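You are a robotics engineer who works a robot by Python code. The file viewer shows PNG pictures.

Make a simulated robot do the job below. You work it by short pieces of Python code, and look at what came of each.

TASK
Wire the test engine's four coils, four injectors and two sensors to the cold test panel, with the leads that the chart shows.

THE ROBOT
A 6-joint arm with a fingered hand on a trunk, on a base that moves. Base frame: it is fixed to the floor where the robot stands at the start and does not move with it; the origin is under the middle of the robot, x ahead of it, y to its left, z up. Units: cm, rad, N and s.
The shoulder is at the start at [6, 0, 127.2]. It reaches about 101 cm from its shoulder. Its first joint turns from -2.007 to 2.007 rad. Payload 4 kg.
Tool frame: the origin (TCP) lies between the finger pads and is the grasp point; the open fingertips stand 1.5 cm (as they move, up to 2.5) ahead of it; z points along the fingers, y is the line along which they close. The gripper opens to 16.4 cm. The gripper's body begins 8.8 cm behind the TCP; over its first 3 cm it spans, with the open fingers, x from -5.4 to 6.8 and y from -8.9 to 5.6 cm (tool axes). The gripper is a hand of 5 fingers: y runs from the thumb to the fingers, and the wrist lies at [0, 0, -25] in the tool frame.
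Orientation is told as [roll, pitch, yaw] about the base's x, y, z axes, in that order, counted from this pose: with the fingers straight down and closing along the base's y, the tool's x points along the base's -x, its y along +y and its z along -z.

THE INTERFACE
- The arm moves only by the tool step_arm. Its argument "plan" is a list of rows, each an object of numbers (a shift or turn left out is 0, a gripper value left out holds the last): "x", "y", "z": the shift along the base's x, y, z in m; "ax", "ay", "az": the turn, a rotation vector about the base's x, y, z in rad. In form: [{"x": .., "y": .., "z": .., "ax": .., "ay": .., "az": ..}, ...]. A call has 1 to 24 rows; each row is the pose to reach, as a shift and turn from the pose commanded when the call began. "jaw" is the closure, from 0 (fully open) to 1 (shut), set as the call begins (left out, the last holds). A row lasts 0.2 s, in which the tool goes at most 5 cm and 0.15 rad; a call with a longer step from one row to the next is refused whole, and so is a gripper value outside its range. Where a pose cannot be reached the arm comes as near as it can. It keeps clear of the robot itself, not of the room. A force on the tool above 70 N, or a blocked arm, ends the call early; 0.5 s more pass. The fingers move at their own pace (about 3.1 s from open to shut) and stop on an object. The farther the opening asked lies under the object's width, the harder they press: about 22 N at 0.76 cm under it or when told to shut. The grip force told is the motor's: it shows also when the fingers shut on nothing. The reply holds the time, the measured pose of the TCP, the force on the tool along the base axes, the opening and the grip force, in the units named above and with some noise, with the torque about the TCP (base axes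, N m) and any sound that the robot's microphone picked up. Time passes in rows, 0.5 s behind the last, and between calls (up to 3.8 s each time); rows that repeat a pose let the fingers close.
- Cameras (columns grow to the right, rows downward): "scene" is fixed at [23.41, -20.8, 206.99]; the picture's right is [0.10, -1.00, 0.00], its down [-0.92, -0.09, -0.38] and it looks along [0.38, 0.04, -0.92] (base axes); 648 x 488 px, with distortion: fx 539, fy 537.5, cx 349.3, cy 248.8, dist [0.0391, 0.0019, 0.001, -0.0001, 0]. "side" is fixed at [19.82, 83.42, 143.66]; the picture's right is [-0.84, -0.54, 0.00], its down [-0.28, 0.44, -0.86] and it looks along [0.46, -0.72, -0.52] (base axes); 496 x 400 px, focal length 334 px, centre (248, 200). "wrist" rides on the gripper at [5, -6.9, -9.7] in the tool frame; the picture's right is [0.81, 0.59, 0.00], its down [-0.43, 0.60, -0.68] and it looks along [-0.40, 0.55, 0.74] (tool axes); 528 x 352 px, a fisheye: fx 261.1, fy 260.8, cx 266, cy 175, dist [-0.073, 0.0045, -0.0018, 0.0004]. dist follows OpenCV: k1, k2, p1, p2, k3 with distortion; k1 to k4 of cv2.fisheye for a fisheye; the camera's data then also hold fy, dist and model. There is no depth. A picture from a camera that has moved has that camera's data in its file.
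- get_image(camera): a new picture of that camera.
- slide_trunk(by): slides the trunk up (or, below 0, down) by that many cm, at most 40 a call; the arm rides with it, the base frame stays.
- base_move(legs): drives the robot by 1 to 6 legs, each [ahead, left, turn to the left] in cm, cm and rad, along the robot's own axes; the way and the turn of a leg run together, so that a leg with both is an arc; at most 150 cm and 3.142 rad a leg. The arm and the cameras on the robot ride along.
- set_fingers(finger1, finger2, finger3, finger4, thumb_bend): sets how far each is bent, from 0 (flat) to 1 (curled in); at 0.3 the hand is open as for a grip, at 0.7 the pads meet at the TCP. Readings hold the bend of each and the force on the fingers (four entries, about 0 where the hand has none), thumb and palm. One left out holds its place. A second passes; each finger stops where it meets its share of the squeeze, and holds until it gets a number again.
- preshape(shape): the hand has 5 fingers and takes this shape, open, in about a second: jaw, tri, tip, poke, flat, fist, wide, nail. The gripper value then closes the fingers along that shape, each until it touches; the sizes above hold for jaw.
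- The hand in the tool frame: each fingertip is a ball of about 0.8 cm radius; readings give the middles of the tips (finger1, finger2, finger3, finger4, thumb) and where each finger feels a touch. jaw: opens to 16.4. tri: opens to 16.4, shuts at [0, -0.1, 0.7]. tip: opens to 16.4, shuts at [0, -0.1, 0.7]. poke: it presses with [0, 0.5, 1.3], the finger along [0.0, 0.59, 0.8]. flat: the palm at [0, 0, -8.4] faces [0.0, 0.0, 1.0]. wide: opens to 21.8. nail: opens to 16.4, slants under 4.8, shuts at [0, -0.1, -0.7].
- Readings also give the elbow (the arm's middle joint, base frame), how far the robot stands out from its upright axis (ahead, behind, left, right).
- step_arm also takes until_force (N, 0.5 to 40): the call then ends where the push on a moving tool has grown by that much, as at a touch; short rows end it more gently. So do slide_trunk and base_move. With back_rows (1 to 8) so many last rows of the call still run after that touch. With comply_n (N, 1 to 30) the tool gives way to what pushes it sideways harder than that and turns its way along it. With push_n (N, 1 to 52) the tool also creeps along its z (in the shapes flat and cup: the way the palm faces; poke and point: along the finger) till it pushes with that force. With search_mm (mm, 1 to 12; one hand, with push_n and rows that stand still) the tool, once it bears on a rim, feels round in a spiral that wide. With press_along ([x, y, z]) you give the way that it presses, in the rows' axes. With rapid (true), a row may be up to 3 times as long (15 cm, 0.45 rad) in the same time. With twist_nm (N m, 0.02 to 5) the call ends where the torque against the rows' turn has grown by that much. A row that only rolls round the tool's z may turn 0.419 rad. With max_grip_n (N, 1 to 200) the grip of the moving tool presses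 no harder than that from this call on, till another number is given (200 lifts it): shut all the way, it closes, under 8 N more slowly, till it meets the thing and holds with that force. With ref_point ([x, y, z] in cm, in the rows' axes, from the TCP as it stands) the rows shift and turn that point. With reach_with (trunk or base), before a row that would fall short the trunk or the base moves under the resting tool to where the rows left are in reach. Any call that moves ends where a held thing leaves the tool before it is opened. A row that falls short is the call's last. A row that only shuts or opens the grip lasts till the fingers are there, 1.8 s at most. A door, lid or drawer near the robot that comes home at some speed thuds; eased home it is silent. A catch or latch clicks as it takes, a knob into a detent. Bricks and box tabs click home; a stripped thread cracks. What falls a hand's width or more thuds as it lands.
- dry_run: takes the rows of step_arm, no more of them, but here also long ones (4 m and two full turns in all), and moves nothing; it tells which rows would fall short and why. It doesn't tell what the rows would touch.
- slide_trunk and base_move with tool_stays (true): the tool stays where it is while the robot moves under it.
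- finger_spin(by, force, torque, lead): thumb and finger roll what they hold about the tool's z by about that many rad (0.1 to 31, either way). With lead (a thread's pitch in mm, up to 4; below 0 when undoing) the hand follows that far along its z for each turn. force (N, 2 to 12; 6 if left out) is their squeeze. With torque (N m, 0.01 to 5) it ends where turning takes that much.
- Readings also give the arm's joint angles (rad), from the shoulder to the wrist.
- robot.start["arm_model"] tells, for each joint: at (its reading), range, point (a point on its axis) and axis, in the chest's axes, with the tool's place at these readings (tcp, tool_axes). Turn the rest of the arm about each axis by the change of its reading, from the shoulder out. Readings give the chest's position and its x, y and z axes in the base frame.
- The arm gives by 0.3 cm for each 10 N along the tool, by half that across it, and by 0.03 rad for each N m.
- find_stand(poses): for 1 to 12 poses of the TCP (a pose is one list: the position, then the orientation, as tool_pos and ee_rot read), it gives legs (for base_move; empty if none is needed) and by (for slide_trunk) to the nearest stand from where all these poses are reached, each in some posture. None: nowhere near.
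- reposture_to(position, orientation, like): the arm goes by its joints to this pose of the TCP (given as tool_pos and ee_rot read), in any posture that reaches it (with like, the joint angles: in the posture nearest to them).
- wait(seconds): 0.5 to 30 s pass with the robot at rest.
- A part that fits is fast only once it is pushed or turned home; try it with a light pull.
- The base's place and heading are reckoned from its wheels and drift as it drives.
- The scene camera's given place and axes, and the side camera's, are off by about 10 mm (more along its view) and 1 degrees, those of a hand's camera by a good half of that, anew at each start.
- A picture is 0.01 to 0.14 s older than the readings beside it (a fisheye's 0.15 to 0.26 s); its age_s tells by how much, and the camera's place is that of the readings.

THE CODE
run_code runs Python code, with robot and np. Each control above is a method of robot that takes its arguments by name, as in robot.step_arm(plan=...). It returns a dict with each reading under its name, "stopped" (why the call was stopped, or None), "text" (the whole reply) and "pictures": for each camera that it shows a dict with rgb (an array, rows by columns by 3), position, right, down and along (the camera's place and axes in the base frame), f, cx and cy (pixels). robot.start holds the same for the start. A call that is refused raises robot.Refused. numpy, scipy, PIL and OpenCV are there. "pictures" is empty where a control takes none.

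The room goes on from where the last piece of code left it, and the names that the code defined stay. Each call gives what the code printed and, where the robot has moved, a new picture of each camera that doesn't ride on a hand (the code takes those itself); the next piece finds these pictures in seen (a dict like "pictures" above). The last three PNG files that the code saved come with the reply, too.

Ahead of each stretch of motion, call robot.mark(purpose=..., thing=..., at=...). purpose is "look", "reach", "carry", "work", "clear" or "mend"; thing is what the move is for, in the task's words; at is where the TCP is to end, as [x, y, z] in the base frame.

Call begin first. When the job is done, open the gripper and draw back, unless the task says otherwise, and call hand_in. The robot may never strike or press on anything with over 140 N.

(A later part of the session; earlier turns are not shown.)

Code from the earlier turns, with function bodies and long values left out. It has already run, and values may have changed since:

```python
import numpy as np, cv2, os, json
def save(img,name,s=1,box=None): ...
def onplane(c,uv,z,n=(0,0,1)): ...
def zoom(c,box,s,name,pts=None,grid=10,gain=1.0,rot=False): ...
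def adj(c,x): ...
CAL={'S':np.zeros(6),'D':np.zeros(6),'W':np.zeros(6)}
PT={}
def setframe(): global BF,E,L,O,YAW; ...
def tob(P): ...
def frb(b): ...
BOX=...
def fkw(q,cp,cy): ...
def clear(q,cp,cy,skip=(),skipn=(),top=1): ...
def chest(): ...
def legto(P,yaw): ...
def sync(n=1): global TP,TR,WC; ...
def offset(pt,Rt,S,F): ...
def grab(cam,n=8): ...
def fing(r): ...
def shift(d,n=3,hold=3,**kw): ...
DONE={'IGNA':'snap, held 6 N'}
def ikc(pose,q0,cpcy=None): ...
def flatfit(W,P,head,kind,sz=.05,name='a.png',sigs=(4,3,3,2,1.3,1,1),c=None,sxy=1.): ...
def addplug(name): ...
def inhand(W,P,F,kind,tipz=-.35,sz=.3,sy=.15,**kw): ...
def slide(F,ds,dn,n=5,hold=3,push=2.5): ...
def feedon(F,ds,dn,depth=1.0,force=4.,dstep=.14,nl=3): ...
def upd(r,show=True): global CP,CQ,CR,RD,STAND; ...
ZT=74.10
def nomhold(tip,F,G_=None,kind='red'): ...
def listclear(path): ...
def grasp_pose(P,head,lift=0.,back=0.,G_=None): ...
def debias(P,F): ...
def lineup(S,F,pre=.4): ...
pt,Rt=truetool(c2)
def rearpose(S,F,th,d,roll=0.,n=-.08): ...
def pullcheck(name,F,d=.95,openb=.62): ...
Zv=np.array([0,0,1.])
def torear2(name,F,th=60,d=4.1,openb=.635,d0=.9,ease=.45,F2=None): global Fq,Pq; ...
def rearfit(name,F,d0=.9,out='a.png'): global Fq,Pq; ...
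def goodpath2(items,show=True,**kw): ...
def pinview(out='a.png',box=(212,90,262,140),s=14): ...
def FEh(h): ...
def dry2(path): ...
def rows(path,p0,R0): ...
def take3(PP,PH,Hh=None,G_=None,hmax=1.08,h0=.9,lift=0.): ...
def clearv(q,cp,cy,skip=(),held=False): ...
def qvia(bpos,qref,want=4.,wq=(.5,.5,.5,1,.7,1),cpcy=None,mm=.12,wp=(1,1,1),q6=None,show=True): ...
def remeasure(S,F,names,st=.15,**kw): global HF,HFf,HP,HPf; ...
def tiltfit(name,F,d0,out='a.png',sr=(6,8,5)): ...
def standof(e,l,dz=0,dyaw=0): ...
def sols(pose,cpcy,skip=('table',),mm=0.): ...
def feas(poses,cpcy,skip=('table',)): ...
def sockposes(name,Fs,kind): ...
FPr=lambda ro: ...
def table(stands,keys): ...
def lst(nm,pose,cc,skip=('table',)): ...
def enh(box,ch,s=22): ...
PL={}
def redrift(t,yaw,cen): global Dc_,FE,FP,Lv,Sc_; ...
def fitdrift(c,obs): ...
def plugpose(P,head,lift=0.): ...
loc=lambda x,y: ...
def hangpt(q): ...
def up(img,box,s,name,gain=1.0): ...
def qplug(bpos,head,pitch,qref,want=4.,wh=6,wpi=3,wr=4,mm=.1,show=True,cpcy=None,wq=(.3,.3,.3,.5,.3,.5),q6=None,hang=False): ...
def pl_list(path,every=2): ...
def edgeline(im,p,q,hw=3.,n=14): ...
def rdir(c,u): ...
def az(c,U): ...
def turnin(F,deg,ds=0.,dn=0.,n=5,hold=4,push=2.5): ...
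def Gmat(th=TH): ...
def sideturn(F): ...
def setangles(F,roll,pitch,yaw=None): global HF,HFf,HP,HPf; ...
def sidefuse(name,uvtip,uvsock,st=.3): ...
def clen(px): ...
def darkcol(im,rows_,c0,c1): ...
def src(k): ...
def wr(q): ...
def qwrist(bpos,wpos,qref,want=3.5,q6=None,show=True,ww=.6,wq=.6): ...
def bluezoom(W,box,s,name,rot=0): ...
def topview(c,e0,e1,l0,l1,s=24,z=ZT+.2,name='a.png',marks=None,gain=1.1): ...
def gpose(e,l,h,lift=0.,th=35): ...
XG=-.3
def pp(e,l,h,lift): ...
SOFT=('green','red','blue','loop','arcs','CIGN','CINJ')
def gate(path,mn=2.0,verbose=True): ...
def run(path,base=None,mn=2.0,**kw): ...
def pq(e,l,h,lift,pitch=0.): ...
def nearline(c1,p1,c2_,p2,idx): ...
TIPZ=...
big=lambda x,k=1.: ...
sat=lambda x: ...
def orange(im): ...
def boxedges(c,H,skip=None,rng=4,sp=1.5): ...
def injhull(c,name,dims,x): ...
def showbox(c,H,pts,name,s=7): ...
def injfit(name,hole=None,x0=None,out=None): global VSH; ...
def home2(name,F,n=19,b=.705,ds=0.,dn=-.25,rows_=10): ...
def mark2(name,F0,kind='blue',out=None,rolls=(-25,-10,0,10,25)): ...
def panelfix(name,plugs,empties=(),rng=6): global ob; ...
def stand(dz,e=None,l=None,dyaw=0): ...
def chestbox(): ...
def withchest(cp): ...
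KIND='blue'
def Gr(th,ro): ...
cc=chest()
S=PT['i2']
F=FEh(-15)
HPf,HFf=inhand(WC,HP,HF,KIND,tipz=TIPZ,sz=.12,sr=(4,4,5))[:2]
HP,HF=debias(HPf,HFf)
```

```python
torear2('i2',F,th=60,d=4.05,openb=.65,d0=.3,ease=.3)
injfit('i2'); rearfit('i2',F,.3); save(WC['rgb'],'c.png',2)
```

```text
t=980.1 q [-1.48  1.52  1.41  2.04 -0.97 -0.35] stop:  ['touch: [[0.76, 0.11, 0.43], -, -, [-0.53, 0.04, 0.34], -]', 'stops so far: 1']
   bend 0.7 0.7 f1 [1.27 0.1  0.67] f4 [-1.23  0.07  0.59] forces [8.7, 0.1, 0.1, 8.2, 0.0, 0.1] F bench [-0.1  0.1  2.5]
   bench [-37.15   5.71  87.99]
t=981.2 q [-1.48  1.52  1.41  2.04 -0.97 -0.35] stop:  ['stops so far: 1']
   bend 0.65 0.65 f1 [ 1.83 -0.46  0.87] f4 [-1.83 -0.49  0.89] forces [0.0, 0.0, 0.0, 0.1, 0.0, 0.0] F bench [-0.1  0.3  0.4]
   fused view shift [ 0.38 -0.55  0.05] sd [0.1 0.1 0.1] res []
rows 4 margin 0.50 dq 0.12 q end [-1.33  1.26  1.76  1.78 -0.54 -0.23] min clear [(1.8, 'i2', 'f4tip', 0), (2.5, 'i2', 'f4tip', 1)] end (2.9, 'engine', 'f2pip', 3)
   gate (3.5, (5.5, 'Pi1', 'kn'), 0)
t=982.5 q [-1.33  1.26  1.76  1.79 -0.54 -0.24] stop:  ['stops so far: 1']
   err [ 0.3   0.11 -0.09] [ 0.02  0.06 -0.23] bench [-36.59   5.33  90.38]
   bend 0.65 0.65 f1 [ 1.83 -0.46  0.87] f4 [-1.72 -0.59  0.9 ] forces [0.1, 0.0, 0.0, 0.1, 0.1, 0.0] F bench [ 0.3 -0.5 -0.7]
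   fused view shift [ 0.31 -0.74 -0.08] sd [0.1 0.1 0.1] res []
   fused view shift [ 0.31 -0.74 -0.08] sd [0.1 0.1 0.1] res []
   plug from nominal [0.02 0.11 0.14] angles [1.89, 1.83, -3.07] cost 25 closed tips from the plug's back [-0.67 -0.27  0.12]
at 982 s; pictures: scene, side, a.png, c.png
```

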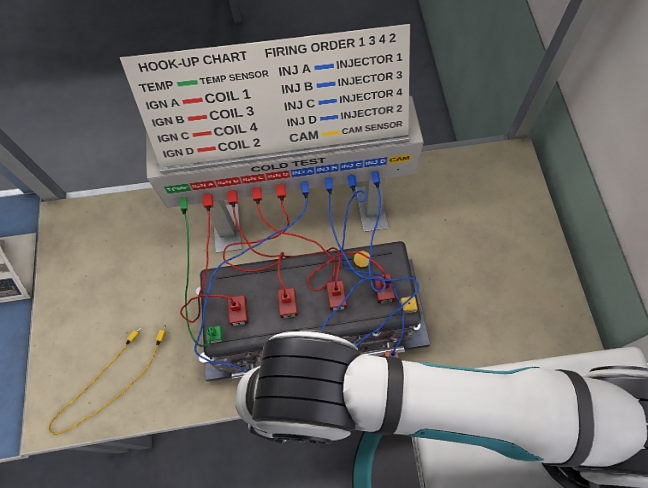

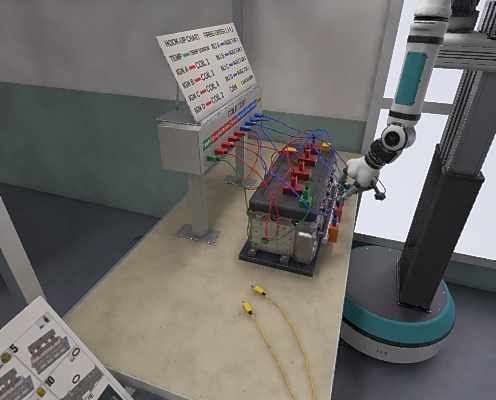

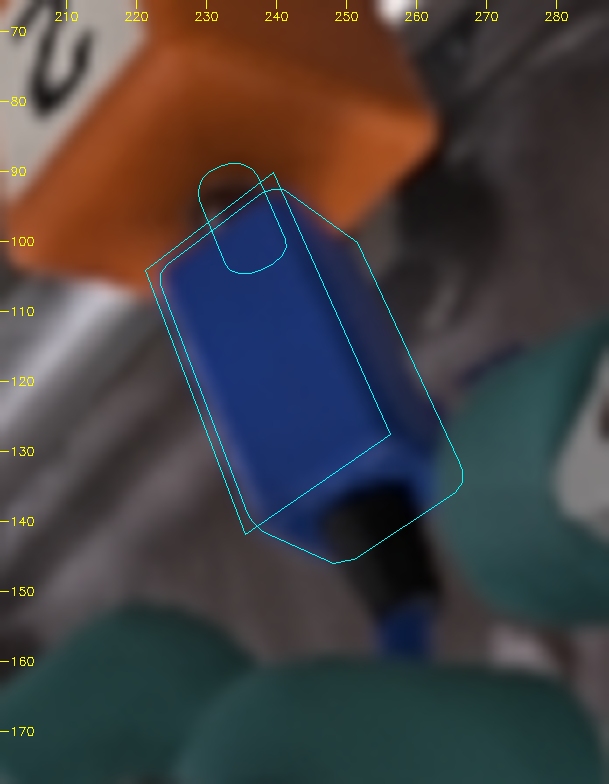

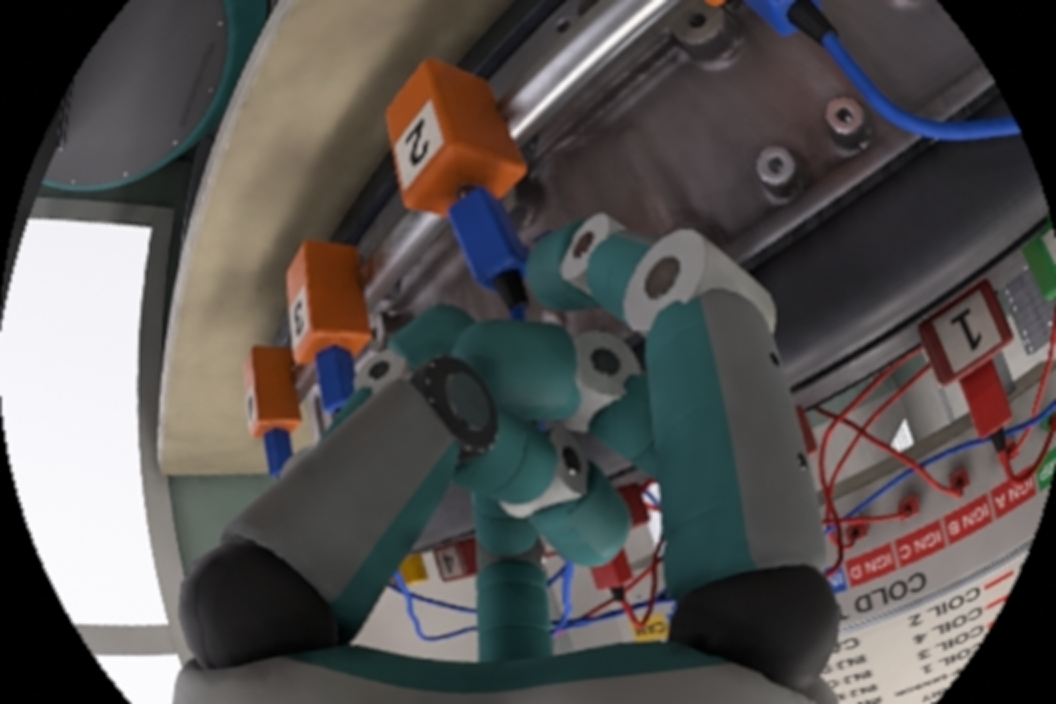

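```python
ok=home2('i2',F,n=19,ds=.08,dn=-.3,rows_=11); print(ok); save(WC['rgb'],'c.png',2)
```

```text
t=983.7 q [-1.33  1.26  1.76  1.79 -0.54 -0.24] stop:  ['touch: [[0.32, -0.05, 1.06], -, -, [-0.4, -0.15, 1.09], -]', 'stops so far: 1']
   bend 0.69 0.68 f1 [ 0.75 -0.23  1.09] f4 [-0.99 -0.31  1.12] forces [1.6, 0.0, 0.0, 0.5, 0.1, 0.0] F bench [ 0.  -0.1  0.2]
t=986.0 q [-1.34  1.28  1.73  1.8  -0.55 -0.24] stop:  ['touch: [[0.58, -0.06, 1.35], -, -, [-0.26, -0.2, 1.28], -]', 'stops so far: 1']
   bend 0.7 0.71 f1 [0.88 0.06 1.02] f4 [-0.63  0.    0.82] forces [12.7, 0.0, 0.0, 11.9, 0.0, 0.1] F bench [ 1.5  0.9 18.8]
   moved [ 0.48  0.23 -0.48] end force [-19.7   0.4   1.1]
False
at 987 s; pictures: scene, side, c.png
```

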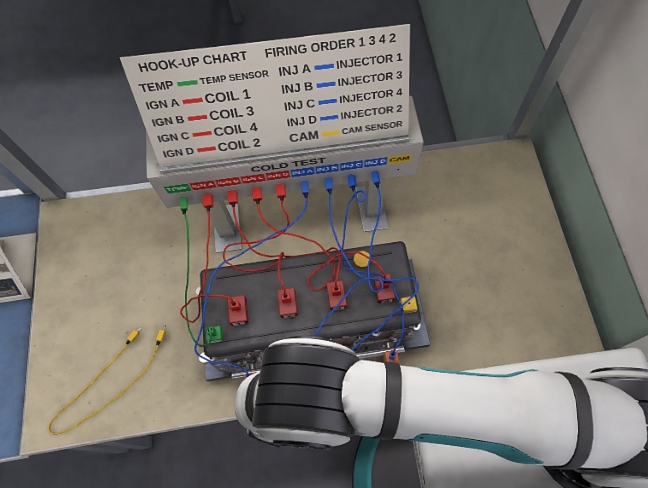

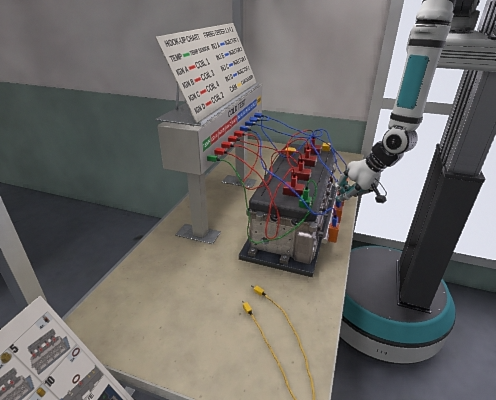

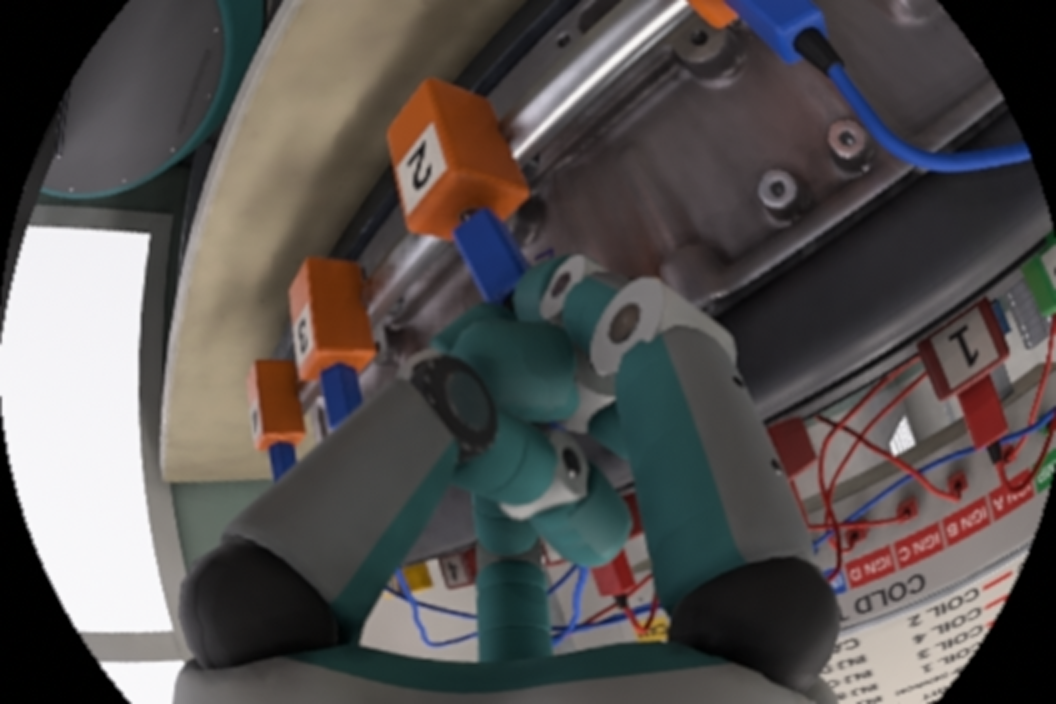

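```python
sync(12); injfit('i2',out='c.png'); tiltfit('i2',F,.35,sr=(15,6,5)); pinview('b.png',box=(215,85,285,160),s=12)
D_=grab('side',14); Dc_=adj(D_,CAL['D'])
print(RD['finger forces'],RD['touch'] if 'touch' in RD else '')
```

```text
fused view shift [ 0.38 -0.66 -0.16] sd [0.1 0.1 0.1] res []
   depth 0.38 off [0.01 0.02] angles [ 7.6  1.8 -6.4] sd [0.04 0.02 0.03 1.29 1.08 0.69] cost 25 back [-3.14  0.35  0.14] tips mid [-3.55  0.36  0.15]
[12.7, 0.0, 0.0, 11.9, 0.0, 0.1] [[0.58, -0.06, 1.35], None, None, [-0.26, -0.2, 1.28], None]
at 988 s; pictures: c.png, a.png, b.png
```

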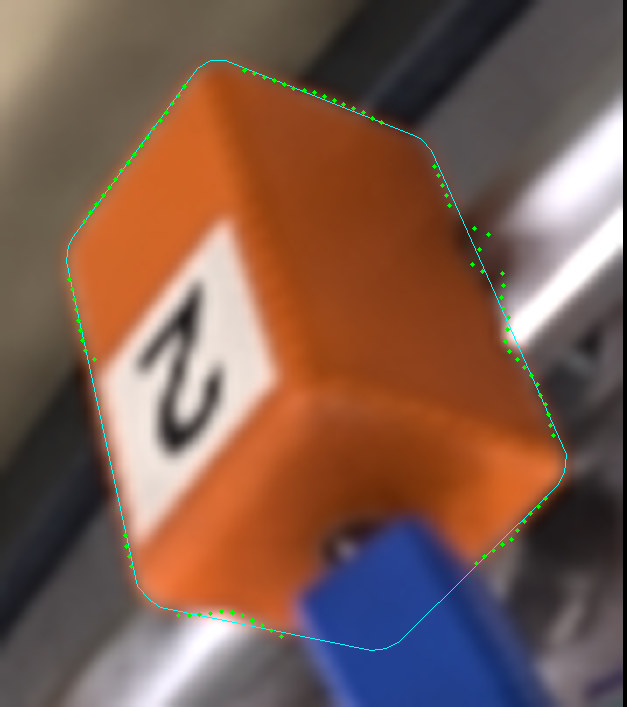

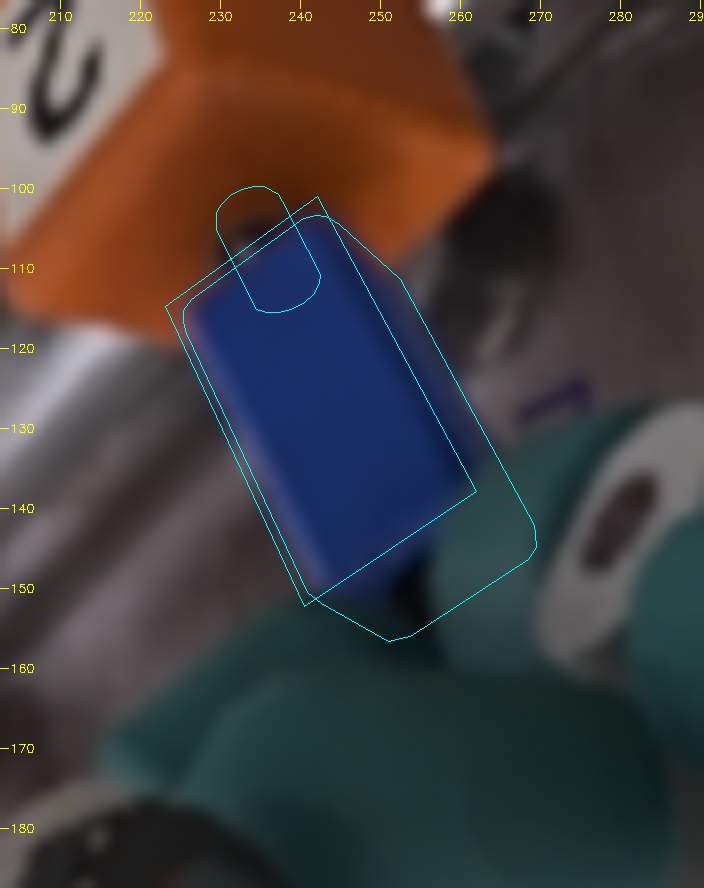

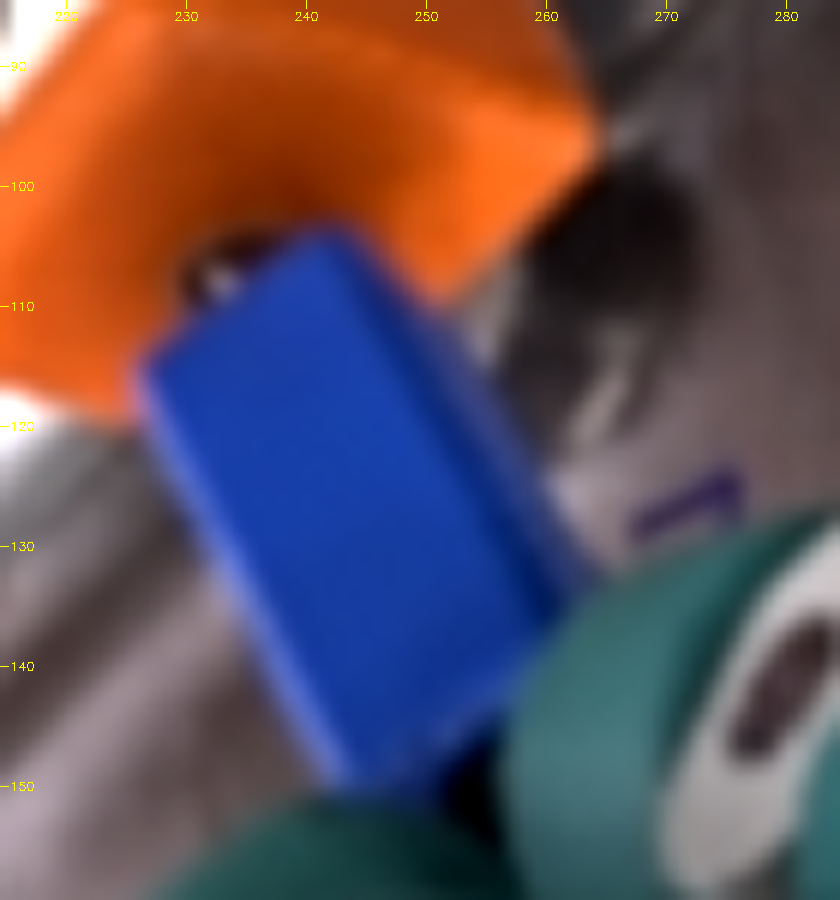

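```python
r=slide(F,-.42,-.15,n=4,hold=5,push=20); print('snap' in r['text'])
if 'snap' in r['text']: DONE['i2']='snap'; addplug('i2')
sync(10); injfit('i2'); tiltfit('i2',F,.9 if 'i2' in DONE else .4,sr=(15,6,5))
```

```text
t=990.7 q [-1.34  1.29  1.74  1.78 -0.54 -0.21] stop:  ['touch: [[0.49, -0.28, 1.34], -, -, [-0.51, -0.41, 1.48], -]', 'heard: snap', 'stops so far: 1']
   bend 0.7 0.7 f1 [ 0.83 -0.08  0.88] f4 [-0.75 -0.11  0.91] forces [14.8, 0.1, 0.0, 9.0, 0.0, 0.0] F bench [-2.2  2.3 18.2]
   moved [ 0.42 -0.37 -0.13]
True
   fused view shift [ 0.31 -0.62 -0.16] sd [0.1 0.1 0.1] res []
   depth 0.90 off [-0.02  0.02] angles [ 2.  -0.   0.6] sd [0.03 0.02 0.03 1.25 0.97 0.75] cost 23 back [-2.65 -0.05  0.02] tips mid [-3.09 -0.07 -0.19]
at 991 s; pictures: scene, side, a.png
```

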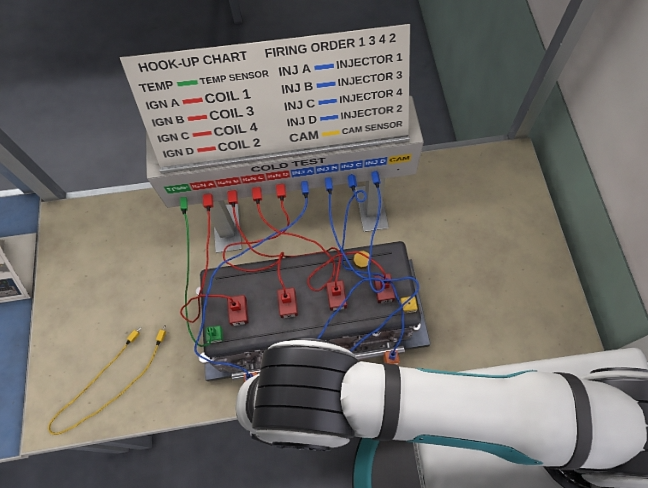

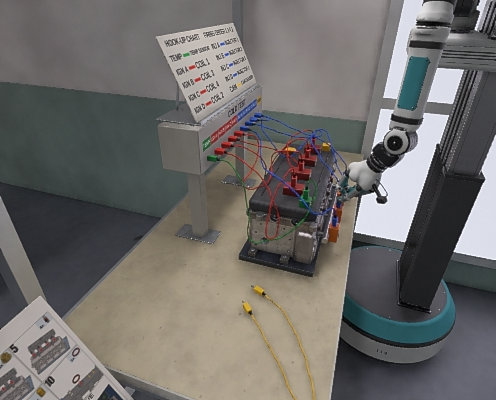

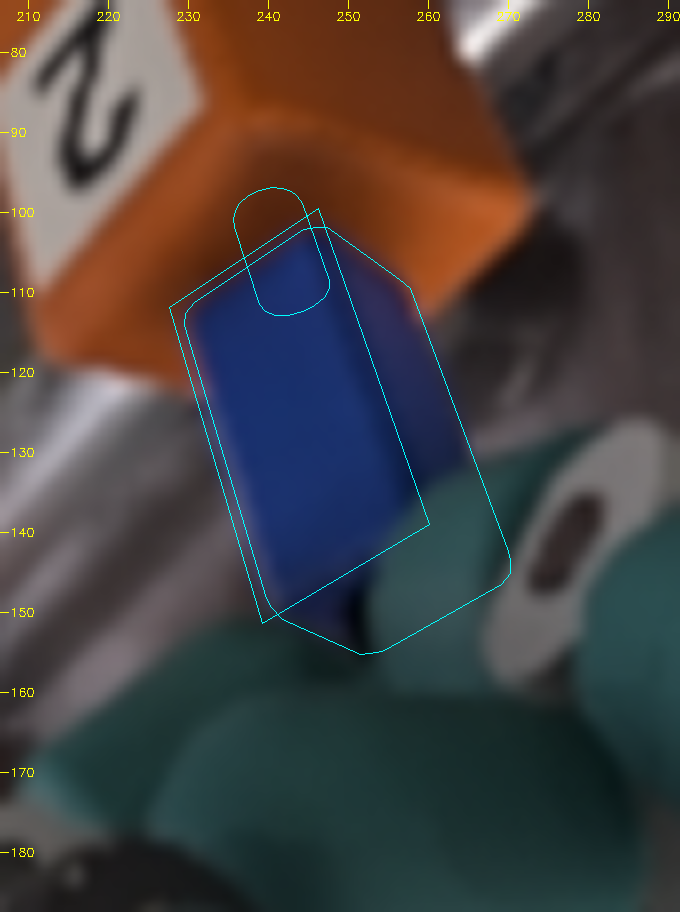

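```python
Wp=pullcheck('i2',F,d=1.3,openb=.63); sync(8); injfit('i2'); rearfit('i2',F,.9); save(WC['rgb'],'c.png',2)
print(DONE)
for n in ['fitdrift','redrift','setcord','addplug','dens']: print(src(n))
```

```text
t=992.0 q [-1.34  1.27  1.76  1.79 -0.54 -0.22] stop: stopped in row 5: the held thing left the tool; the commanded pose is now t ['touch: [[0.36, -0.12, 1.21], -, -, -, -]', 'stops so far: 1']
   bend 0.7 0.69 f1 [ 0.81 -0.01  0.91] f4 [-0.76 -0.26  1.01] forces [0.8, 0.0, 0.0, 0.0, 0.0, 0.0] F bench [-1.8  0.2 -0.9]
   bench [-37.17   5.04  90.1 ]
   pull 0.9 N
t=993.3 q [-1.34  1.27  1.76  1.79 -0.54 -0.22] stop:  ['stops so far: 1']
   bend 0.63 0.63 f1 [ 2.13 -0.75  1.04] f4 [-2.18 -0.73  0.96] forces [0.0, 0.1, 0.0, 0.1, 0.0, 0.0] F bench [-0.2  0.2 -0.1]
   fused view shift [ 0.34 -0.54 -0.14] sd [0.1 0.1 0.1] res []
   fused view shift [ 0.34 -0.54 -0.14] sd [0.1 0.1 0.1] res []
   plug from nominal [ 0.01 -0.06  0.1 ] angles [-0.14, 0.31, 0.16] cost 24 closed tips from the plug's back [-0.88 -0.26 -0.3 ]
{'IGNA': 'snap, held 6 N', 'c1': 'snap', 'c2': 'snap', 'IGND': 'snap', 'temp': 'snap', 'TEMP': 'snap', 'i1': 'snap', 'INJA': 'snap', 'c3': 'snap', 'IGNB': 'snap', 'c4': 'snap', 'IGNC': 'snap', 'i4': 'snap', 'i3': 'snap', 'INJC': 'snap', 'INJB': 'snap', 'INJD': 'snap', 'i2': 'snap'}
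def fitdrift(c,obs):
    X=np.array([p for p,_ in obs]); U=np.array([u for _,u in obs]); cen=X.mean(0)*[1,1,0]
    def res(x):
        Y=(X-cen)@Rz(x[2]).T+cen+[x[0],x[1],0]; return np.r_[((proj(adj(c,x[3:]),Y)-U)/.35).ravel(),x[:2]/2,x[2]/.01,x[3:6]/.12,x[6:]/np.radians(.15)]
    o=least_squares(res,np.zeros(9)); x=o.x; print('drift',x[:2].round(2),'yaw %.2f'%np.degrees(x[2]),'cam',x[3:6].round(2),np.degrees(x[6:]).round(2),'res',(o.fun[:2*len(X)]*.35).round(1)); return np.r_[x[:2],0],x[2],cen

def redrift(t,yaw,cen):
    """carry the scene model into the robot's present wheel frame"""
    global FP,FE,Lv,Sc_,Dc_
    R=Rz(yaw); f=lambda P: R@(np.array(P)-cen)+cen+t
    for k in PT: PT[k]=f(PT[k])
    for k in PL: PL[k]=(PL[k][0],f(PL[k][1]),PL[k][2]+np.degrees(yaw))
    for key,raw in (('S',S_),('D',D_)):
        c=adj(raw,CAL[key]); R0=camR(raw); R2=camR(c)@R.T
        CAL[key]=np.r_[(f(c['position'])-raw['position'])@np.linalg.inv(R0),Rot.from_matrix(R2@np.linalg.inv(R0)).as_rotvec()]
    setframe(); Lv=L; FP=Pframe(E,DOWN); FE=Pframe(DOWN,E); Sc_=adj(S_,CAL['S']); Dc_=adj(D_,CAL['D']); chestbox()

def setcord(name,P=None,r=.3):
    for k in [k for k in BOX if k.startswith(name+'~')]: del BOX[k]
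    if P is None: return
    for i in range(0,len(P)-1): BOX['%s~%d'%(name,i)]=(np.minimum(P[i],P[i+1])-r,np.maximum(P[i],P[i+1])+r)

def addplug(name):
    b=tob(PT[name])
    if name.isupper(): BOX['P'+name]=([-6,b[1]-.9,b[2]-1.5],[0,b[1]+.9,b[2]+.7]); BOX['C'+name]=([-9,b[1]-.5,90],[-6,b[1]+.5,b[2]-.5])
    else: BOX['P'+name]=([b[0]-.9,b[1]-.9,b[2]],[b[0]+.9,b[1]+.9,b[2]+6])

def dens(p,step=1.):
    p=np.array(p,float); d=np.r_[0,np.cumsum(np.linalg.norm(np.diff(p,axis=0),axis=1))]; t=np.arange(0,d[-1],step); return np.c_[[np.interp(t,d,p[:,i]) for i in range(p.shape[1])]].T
at 993 s; pictures: scene, side, a.png, c.png
```

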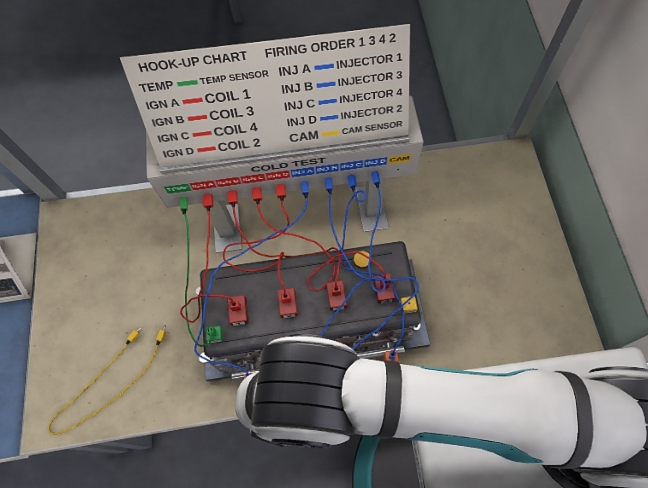

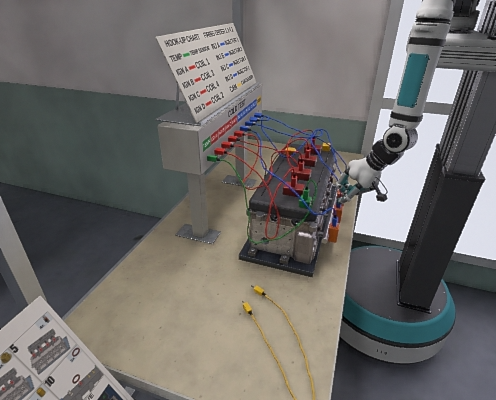

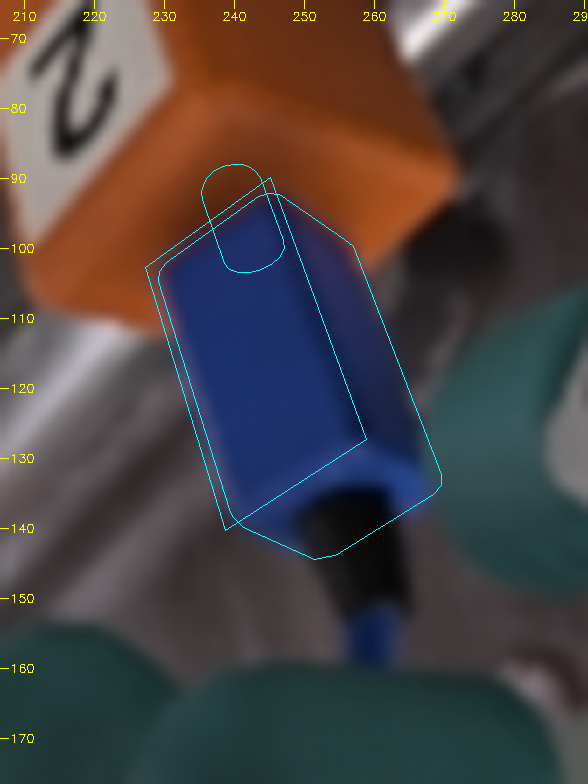

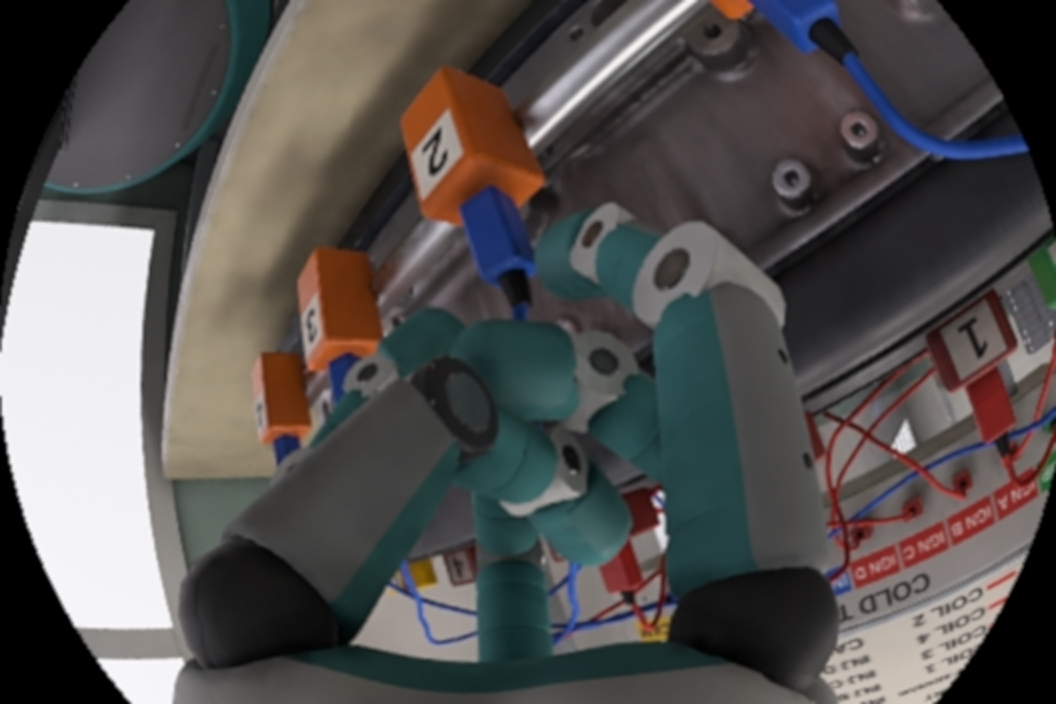

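```python
S_=grab('scene',8); Sc_=adj(S_,CAL['S']); D_=grab('side',8); Dc_=adj(D_,CAL['D'])
YB=flatfit(None,frb([-20.2,37.9,ZT+.65]),YAW-20,'yellow',c=Sc_,name='b.png')
YA=flatfit(None,frb([-19,45,ZT+.65]),YAW-35,'yellow',c=Sc_,name='c.png')
uv=np.array([(158,346),(153,360),(143,375),(130,388),(113,401),(95,412),(78,424),(64,432),(55,433),(50,428),(53,421),(65,409),(80,395),(97,377),(112,360),(127,344)],float)
P=tob(onplane(Sc_,uv,ZT+.15)); print(P.round(0)[:,:2].tolist(),np.linalg.norm(np.diff(P,axis=0),axis=1).sum())
zoom(S_,(30,310,190,450),6,'a.png',pts=uv)
sk=('table',)+tuple(k for k in BOX if k.startswith(SOFT))
def best(pose,c_):
    return ' | '.join('%.2f %s cl %.1f'%(m,q.round(1).tolist(),cl) for m,q,cl in sols(pose,c_,sk,0.05))
for lb in (-20,-10,0):
    c_=standof(-64,lb,0); withchest(c_[0]); print('--- stand l',lb)
    print('yb',best(grasp_pose(YB[0],YB[1]),c_)); print('ya',best(grasp_pose(YA[0],YA[1]),c_))
    print('CAM',best(nomhold(PT['CAM'],FPr(0),None,'yellow'),c_)); print(' rear',best(rearpose(PT['CAM'],FPr(0),52,4.5),c_))
    for h in (0,30,60,90):
        print('cam %d'%h,best(nomhold(PT['cam'],FEh(h),None,'yellow'),c_)); print('   rear',best(rearpose(PT['cam'],FEh(h),60,4.5),c_))
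chestbox()
```

```text
flat: bench [-20.3   37.79  74.75] head -9.8 (bench -23.5) moved [-0.08 -0.13 -0.   -3.45] sd [0.04 0.04 0.05 1.48] cost 48
flat: bench [-19.23  44.42  74.75] head -29.6 (bench -43.2) moved [-0.09 -0.61 -0.   -8.24] sd [0.04 0.04 0.05 1.41] cost 50
[[-23.0, 39.0], [-26.0, 40.0], [-29.0, 42.0], [-32.0, 45.0], [-34.0, 49.0], [-36.0, 53.0], [-38.0, 57.0], [-39.0, 60.0], [-39.0, 62.0], [-38.0, 63.0], [-36.0, 63.0], [-34.0, 60.0], [-32.0, 57.0], [-28.0, 53.0], [-24.0, 50.0], [-21.0, 46.0]] 55.93091746912831
--- stand l -20
yb 
ya 
CAM 
 rear 
cam 0 
   rear 
cam 30 0.15 [0.8, 1.3, 2.4, 2.1, 1.2, 2.6] cl 0.0 | 0.15 [0.8, 1.3, 2.4, -1.0, -1.2, -0.6] cl 0.0
   rear 
cam 60 0.17 [0.8, 1.2, 2.2, 1.5, 0.9, 2.8] cl 2.4 | 0.35 [0.8, 1.2, 2.2, -1.6, -0.9, -0.3] cl 2.4
   rear 0.15 [0.5, 0.9, 2.4, 1.9, 0.6, 2.8] cl 3.6 | 0.15 [0.5, 0.9, 2.4, -1.2, -0.6, -0.3] cl 3.6
cam 90 0.46 [0.6, 1.2, 2.0, -2.2, -1.0, -0.0] cl 2.4
   rear 0.31 [0.4, 0.9, 2.3, -2.0, -0.5, -0.0] cl 3.4
--- stand l -10
yb 
ya 
CAM 0.19 [0.3, 0.9, 2.1, 2.7, 0.4, 0.2] cl 1.0
 rear 0.10 [0.4, 1.0, 2.2, 2.8, 0.9, -0.0] cl 0.6
cam 0 
   rear 
cam 30 0.26 [1.1, 1.2, 2.3, 1.8, 1.0, 2.7] cl -0.1 | 0.29 [1.1, 1.2, 2.3, -1.4, -1.0, -0.4] cl -0.1
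   rear 0.13 [0.7, 0.9, 2.4, 2.2, 0.6, 2.8] cl 3.3 | 0.13 [0.7, 0.9, 2.4, -1.0, -0.6, -0.3] cl 3.3
cam 60 0.48 [1.0, 1.2, 2.0, -2.0, -0.9, -0.1] cl 2.4
   rear 0.29 [0.7, 0.9, 2.3, -1.7, -0.5, -0.1] cl 3.6
cam 90 0.34 [0.8, 1.2, 1.8, -2.5, -1.1, 0.1] cl 2.4
   rear 0.45 [0.7, 0.9, 2.1, -2.4, -0.6, 0.1] cl 3.4
--- stand l 0
yb 0.76 [-1.1, 1.8, 1.0, -1.2, 0.7, -0.5] cl 4.3 | 0.40 [-1.1, 1.8, 1.0, 1.9, -0.7, 2.6] cl 4.3
ya 
CAM 0.62 [0.5, 0.9, 1.9, 2.2, 0.4, 0.4] cl 1.0 | 0.28 [0.5, 0.9, 1.9, -0.9, -0.4, -2.7] cl 1.0
 rear 0.39 [0.6, 1.0, 2.0, 2.5, 0.8, 0.1] cl 0.6
cam 0 0.25 [1.2, 1.2, 2.3, 2.2, 1.1, 2.8] cl -0.6 | 0.25 [1.2, 1.2, 2.3, -1.0, -1.1, -0.4] cl -0.6
   rear 0.07 [0.9, 0.9, 2.4, 2.4, 0.6, 2.9] cl 2.3 | 0.16 [0.9, 0.9, 2.4, -0.7, -0.6, -0.2] cl 2.3
cam 30 0.47 [1.2, 1.2, 2.1, -1.7, -0.9, -0.1] cl 2.4
   rear 0.31 [1.0, 0.9, 2.3, -1.5, -0.5, -0.0] cl 3.6
cam 60 0.37 [1.1, 1.2, 1.8, -2.2, -1.0, 0.1] cl 2.4
   rear 0.09 [0.9, 0.9, 2.1, 1.0, 0.6, -2.9] cl 3.6 | 0.49 [0.9, 0.9, 2.1, -2.2, -0.6, 0.2] cl 3.6
cam 90 0.07 [0.9, 1.3, 1.5, 0.5, 1.2, -2.9] cl 2.4 | 0.17 [0.9, 1.3, 1.5, -2.6, -1.2, 0.2] cl 2.4
   rear 0.12 [0.8, 1.0, 1.9, 0.5, 0.7, -2.9] cl 3.4 | 0.24 [0.8, 1.0, 1.9, -2.6, -0.7, 0.3] cl 3.4
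at 993 s; pictures: b.png, c.png, a.png
```

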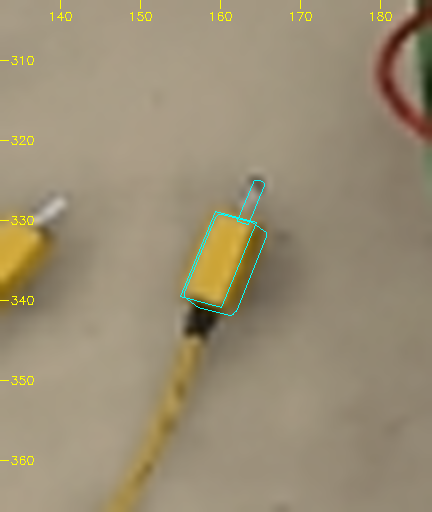

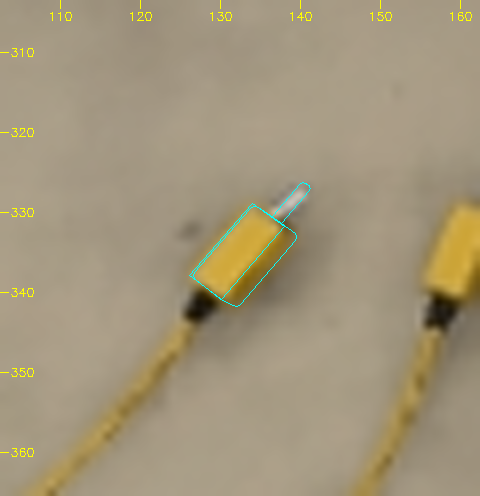

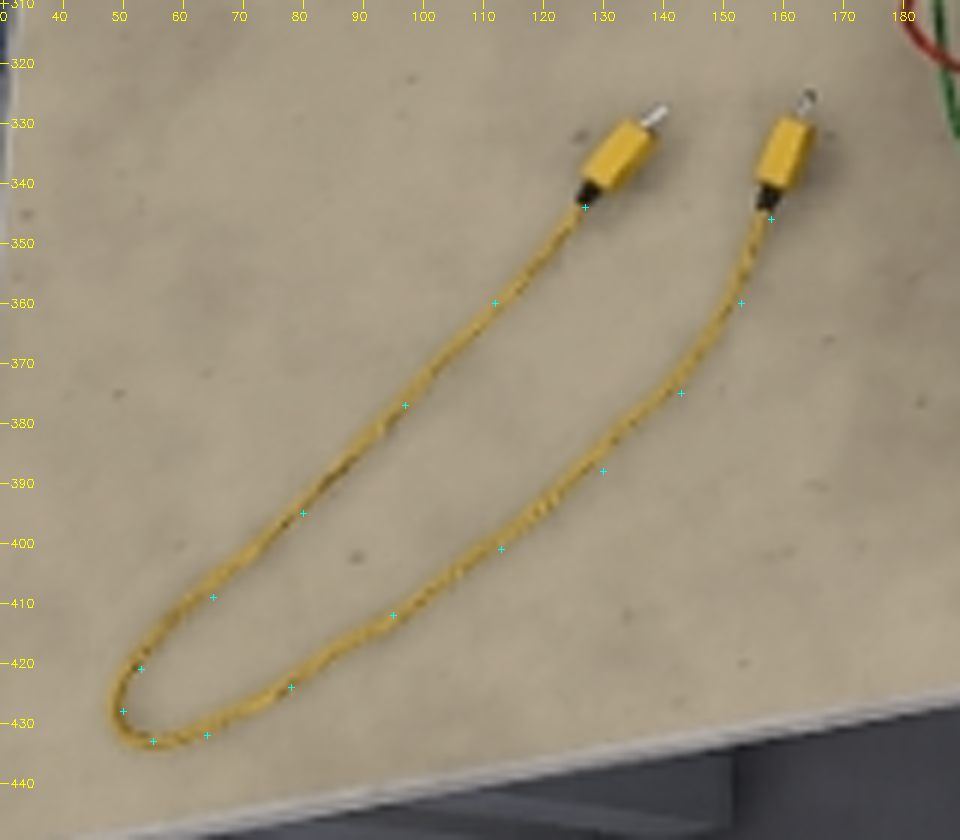

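```python
KIND='yellow'; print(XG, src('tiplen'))
PL['yb']=('yellow',YB[0],YB[1]); PL['ya']=('yellow',YA[0],YA[1])
C2=standof(-64,1.5,0); print(legto(*C2))
withchest(C2[0]); qPick=ikc(grasp_pose(YB[0],YB[1],4,1.),[-1.1,1.8,1.0,-1.2,.7,-.5],C2); print(qPick,clear(qPick,*C2,top=3))
qHi=qvia([-27,40,117],[-1.15,.85,1.75,-.9,.55,-.55],cpcy=C2,wq=(.3,.3,.3,1.5,1,1.5),q6=.3); chestbox()
print(tob(fkw(qHi,*cc)[0]),clear(qHi,*cc,top=3))
q1=ikc((TP-F[:,2]*3+Zv*2.5,TR),CQ)
v1=qvia([-40,6,104],[-1.35,.95,1.95,1.2,-.45,-.3],wq=(.3,.3,.3,1.5,1,1.5),q6=-.3)
v2=qvia([-34,6,116],[-1.25,.8,1.85,.0,-.25,-.45],wq=(.3,.3,.3,1.5,1,1.5),q6=-.2)
path=goodpath2([q1,v1,v2,qHi]); listclear(path); gate(path)
```

```text
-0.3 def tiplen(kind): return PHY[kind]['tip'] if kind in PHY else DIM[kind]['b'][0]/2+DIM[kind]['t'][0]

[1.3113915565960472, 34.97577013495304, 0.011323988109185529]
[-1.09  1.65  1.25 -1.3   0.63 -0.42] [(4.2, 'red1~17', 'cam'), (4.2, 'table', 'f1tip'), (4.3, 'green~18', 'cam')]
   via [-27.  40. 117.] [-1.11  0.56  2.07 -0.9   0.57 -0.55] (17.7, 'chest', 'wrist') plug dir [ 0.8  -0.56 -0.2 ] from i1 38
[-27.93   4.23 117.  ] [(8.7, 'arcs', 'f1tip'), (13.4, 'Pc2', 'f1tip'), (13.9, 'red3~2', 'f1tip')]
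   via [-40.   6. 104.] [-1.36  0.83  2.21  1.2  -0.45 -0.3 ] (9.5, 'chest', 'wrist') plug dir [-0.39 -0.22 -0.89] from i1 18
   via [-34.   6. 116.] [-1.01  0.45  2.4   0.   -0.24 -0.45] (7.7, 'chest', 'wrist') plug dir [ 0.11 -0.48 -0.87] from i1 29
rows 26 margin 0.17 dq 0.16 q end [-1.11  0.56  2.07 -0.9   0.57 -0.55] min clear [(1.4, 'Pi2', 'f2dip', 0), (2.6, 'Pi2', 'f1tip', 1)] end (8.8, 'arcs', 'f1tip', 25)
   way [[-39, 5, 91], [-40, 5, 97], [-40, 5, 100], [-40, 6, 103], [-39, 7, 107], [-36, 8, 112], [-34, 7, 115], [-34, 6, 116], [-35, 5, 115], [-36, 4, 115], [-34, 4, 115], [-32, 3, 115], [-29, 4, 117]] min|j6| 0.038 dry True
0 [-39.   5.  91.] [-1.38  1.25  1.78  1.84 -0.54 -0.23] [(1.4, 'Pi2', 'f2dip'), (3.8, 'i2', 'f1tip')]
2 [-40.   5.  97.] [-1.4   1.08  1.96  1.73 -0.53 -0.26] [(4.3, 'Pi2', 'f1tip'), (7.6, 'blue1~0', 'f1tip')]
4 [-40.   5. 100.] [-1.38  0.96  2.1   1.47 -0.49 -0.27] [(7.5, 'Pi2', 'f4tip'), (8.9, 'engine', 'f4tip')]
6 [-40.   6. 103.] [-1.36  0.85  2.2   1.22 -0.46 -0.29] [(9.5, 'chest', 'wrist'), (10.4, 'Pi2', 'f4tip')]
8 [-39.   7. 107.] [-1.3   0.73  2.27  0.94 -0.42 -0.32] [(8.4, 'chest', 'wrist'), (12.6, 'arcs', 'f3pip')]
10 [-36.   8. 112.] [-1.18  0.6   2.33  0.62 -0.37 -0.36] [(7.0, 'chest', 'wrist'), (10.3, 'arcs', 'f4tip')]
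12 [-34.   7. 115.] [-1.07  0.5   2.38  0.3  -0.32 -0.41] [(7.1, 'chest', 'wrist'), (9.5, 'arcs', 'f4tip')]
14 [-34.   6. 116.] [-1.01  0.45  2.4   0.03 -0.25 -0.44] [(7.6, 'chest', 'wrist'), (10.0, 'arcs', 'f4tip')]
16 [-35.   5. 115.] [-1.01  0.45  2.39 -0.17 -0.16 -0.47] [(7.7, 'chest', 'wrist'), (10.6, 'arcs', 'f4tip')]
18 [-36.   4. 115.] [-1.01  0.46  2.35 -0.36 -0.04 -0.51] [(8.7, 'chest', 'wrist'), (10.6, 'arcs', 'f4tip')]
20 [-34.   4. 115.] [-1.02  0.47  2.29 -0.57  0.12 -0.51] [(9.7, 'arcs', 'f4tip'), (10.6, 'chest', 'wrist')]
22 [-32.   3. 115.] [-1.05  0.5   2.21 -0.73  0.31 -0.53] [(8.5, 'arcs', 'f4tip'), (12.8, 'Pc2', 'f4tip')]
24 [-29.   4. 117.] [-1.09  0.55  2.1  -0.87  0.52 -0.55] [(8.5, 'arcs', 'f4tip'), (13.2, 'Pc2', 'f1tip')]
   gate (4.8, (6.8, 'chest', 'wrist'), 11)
at 993 s; pictures: scene, side
```

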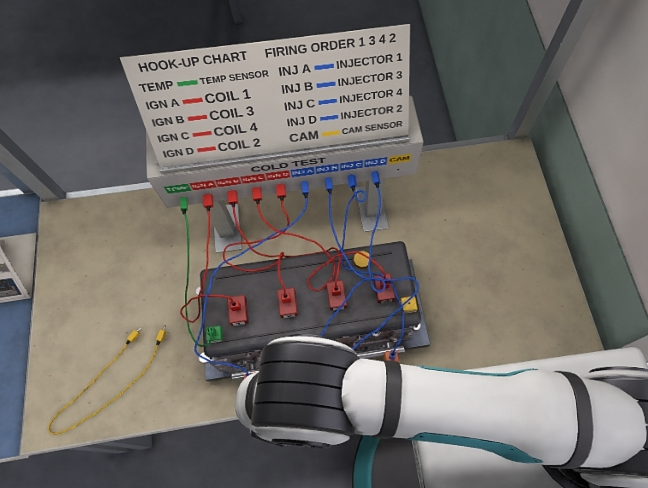

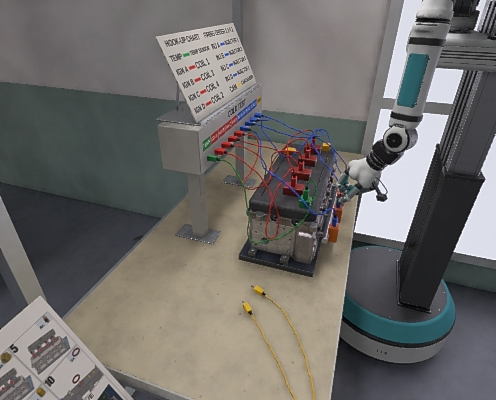

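```python
v2=qvia([-34,7,116],[-1.2,.6,2.25,.1,-.3,-.45],wq=(.3,.3,.3,1.5,1,1.5),q6=-.28)
path=goodpath2([q1,v1,v2])
robot.mark(purpose='reach',thing='yellow lead, plug for the cam sensor',at=[float(x) for x in grasp_pose(YB[0],YB[1])[0]])
r=run(path); fing(r)
S_=grab('scene',8); D_=grab('side',8); sync(6); W1=WC; S1=S_; D1=D_
save(WC['rgb'],'c.png',2)
```

```text
via [-34.   7. 116.] [-1.03  0.47  2.39  0.1  -0.3  -0.45] (7.5, 'chest', 'wrist') plug dir [ 0.08 -0.44 -0.89] from i1 28
rows 15 margin 0.17 dq 0.16 q end [-1.03  0.47  2.39  0.1  -0.3  -0.45] min clear [(1.4, 'Pi2', 'f2dip', 0), (2.7, 'Pi2', 'f1tip', 1)] end (7.5, 'chest', 'wrist', 14)
   way [[-39, 5, 91], [-40, 5, 94], [-40, 5, 97], [-40, 5, 99], [-40, 5, 101], [-40, 5, 102], [-40, 6, 104], [-40, 7, 105], [-40, 7, 107], [-39, 8, 109], [-39, 8, 111], [-38, 8, 112], [-36, 7, 114], [-35, 7, 115], [-34, 7, 116]] min|j6| 0.298 dry True
   gate (4.2, (6.2, 'chest', 'wrist'), 11)
t=997.5 q [-1.04  0.47  2.39  0.12 -0.29 -0.47] stop:  ['stops so far: 1']
   err [-0.07  0.22 -0.16] [-0.12 -0.07  0.02] bench [-34.02   7.23 115.84]
   bend 0.63 0.63 f1 [ 2.24 -0.71  1.04] f4 [-2.18 -0.73  0.96] forces [0.0, 0.1, 0.0, 0.0, 0.1, 0.0] F bench [-0.  -0.1 -0.6]
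at 998 s; pictures: scene, side, c.png
```

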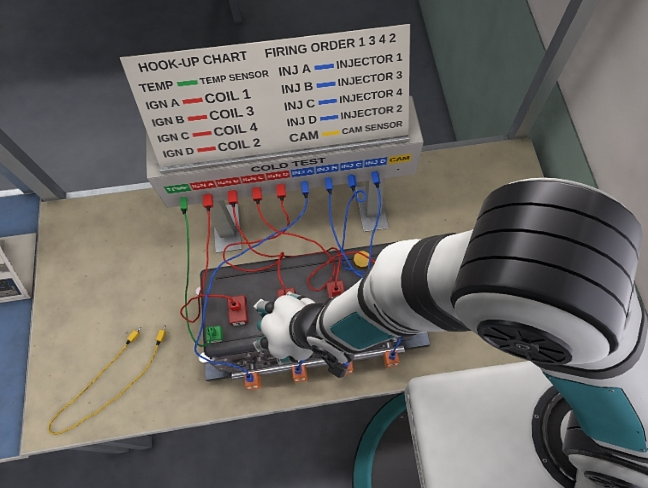

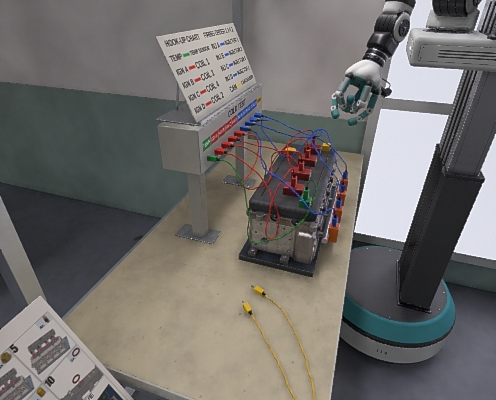

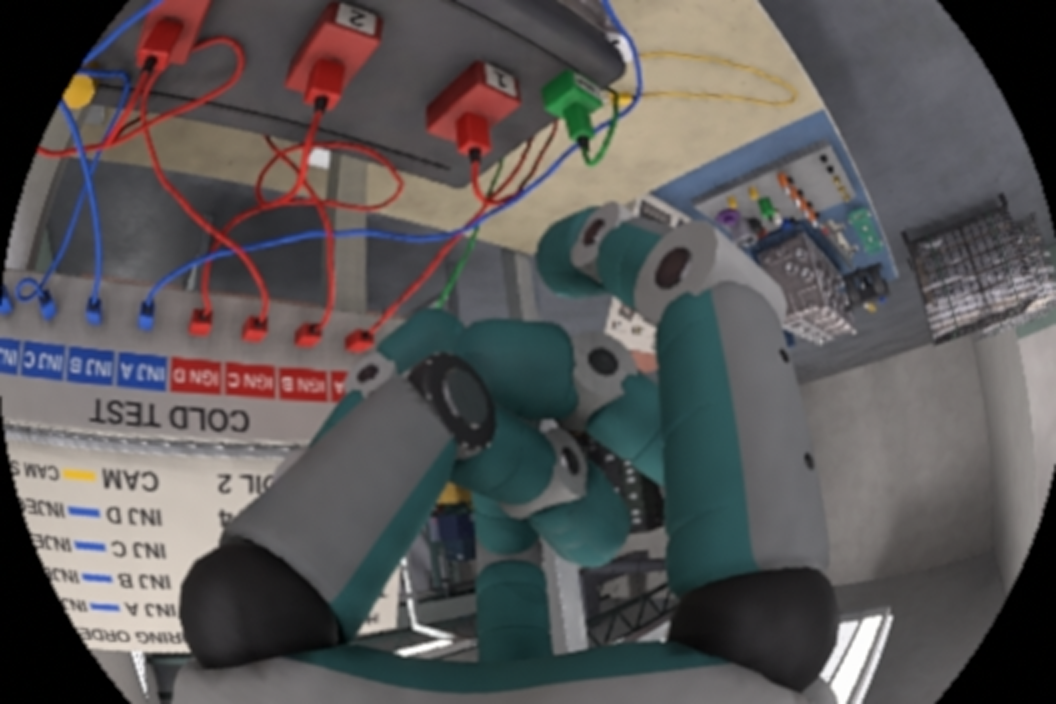

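```python
leg=legto(*C2); print(leg)
r=upd(robot.base_move(legs=[leg])); chestbox(); cc=chest(); sync(8); print(tob(cc[0]),np.degrees(cc[1]),tob(TP))
S_=grab('scene',10); Sc_=adj(S_,CAL['S']); D_=grab('side',10); Dc_=adj(D_,CAL['D'])
save(WC['rgb'],'c.png',2); zoom(S_,(330,235,440,375),8,'a.png'); zoom(D_,(280,110,360,190),13,'b.png')
```

```text
[1.205191999407998, 35.134584630817585, 0.011323988109185529]
t=1000.3 q [-1.04  0.47  2.39  0.12 -0.29 -0.46] stop:  ['stops so far: 1']
[-64.2    1.1  144.68] 13.262173523917467 [-32.92  41.97 115.87]
at 1000 s; pictures: scene, side, c.png, a.png, b.png
```

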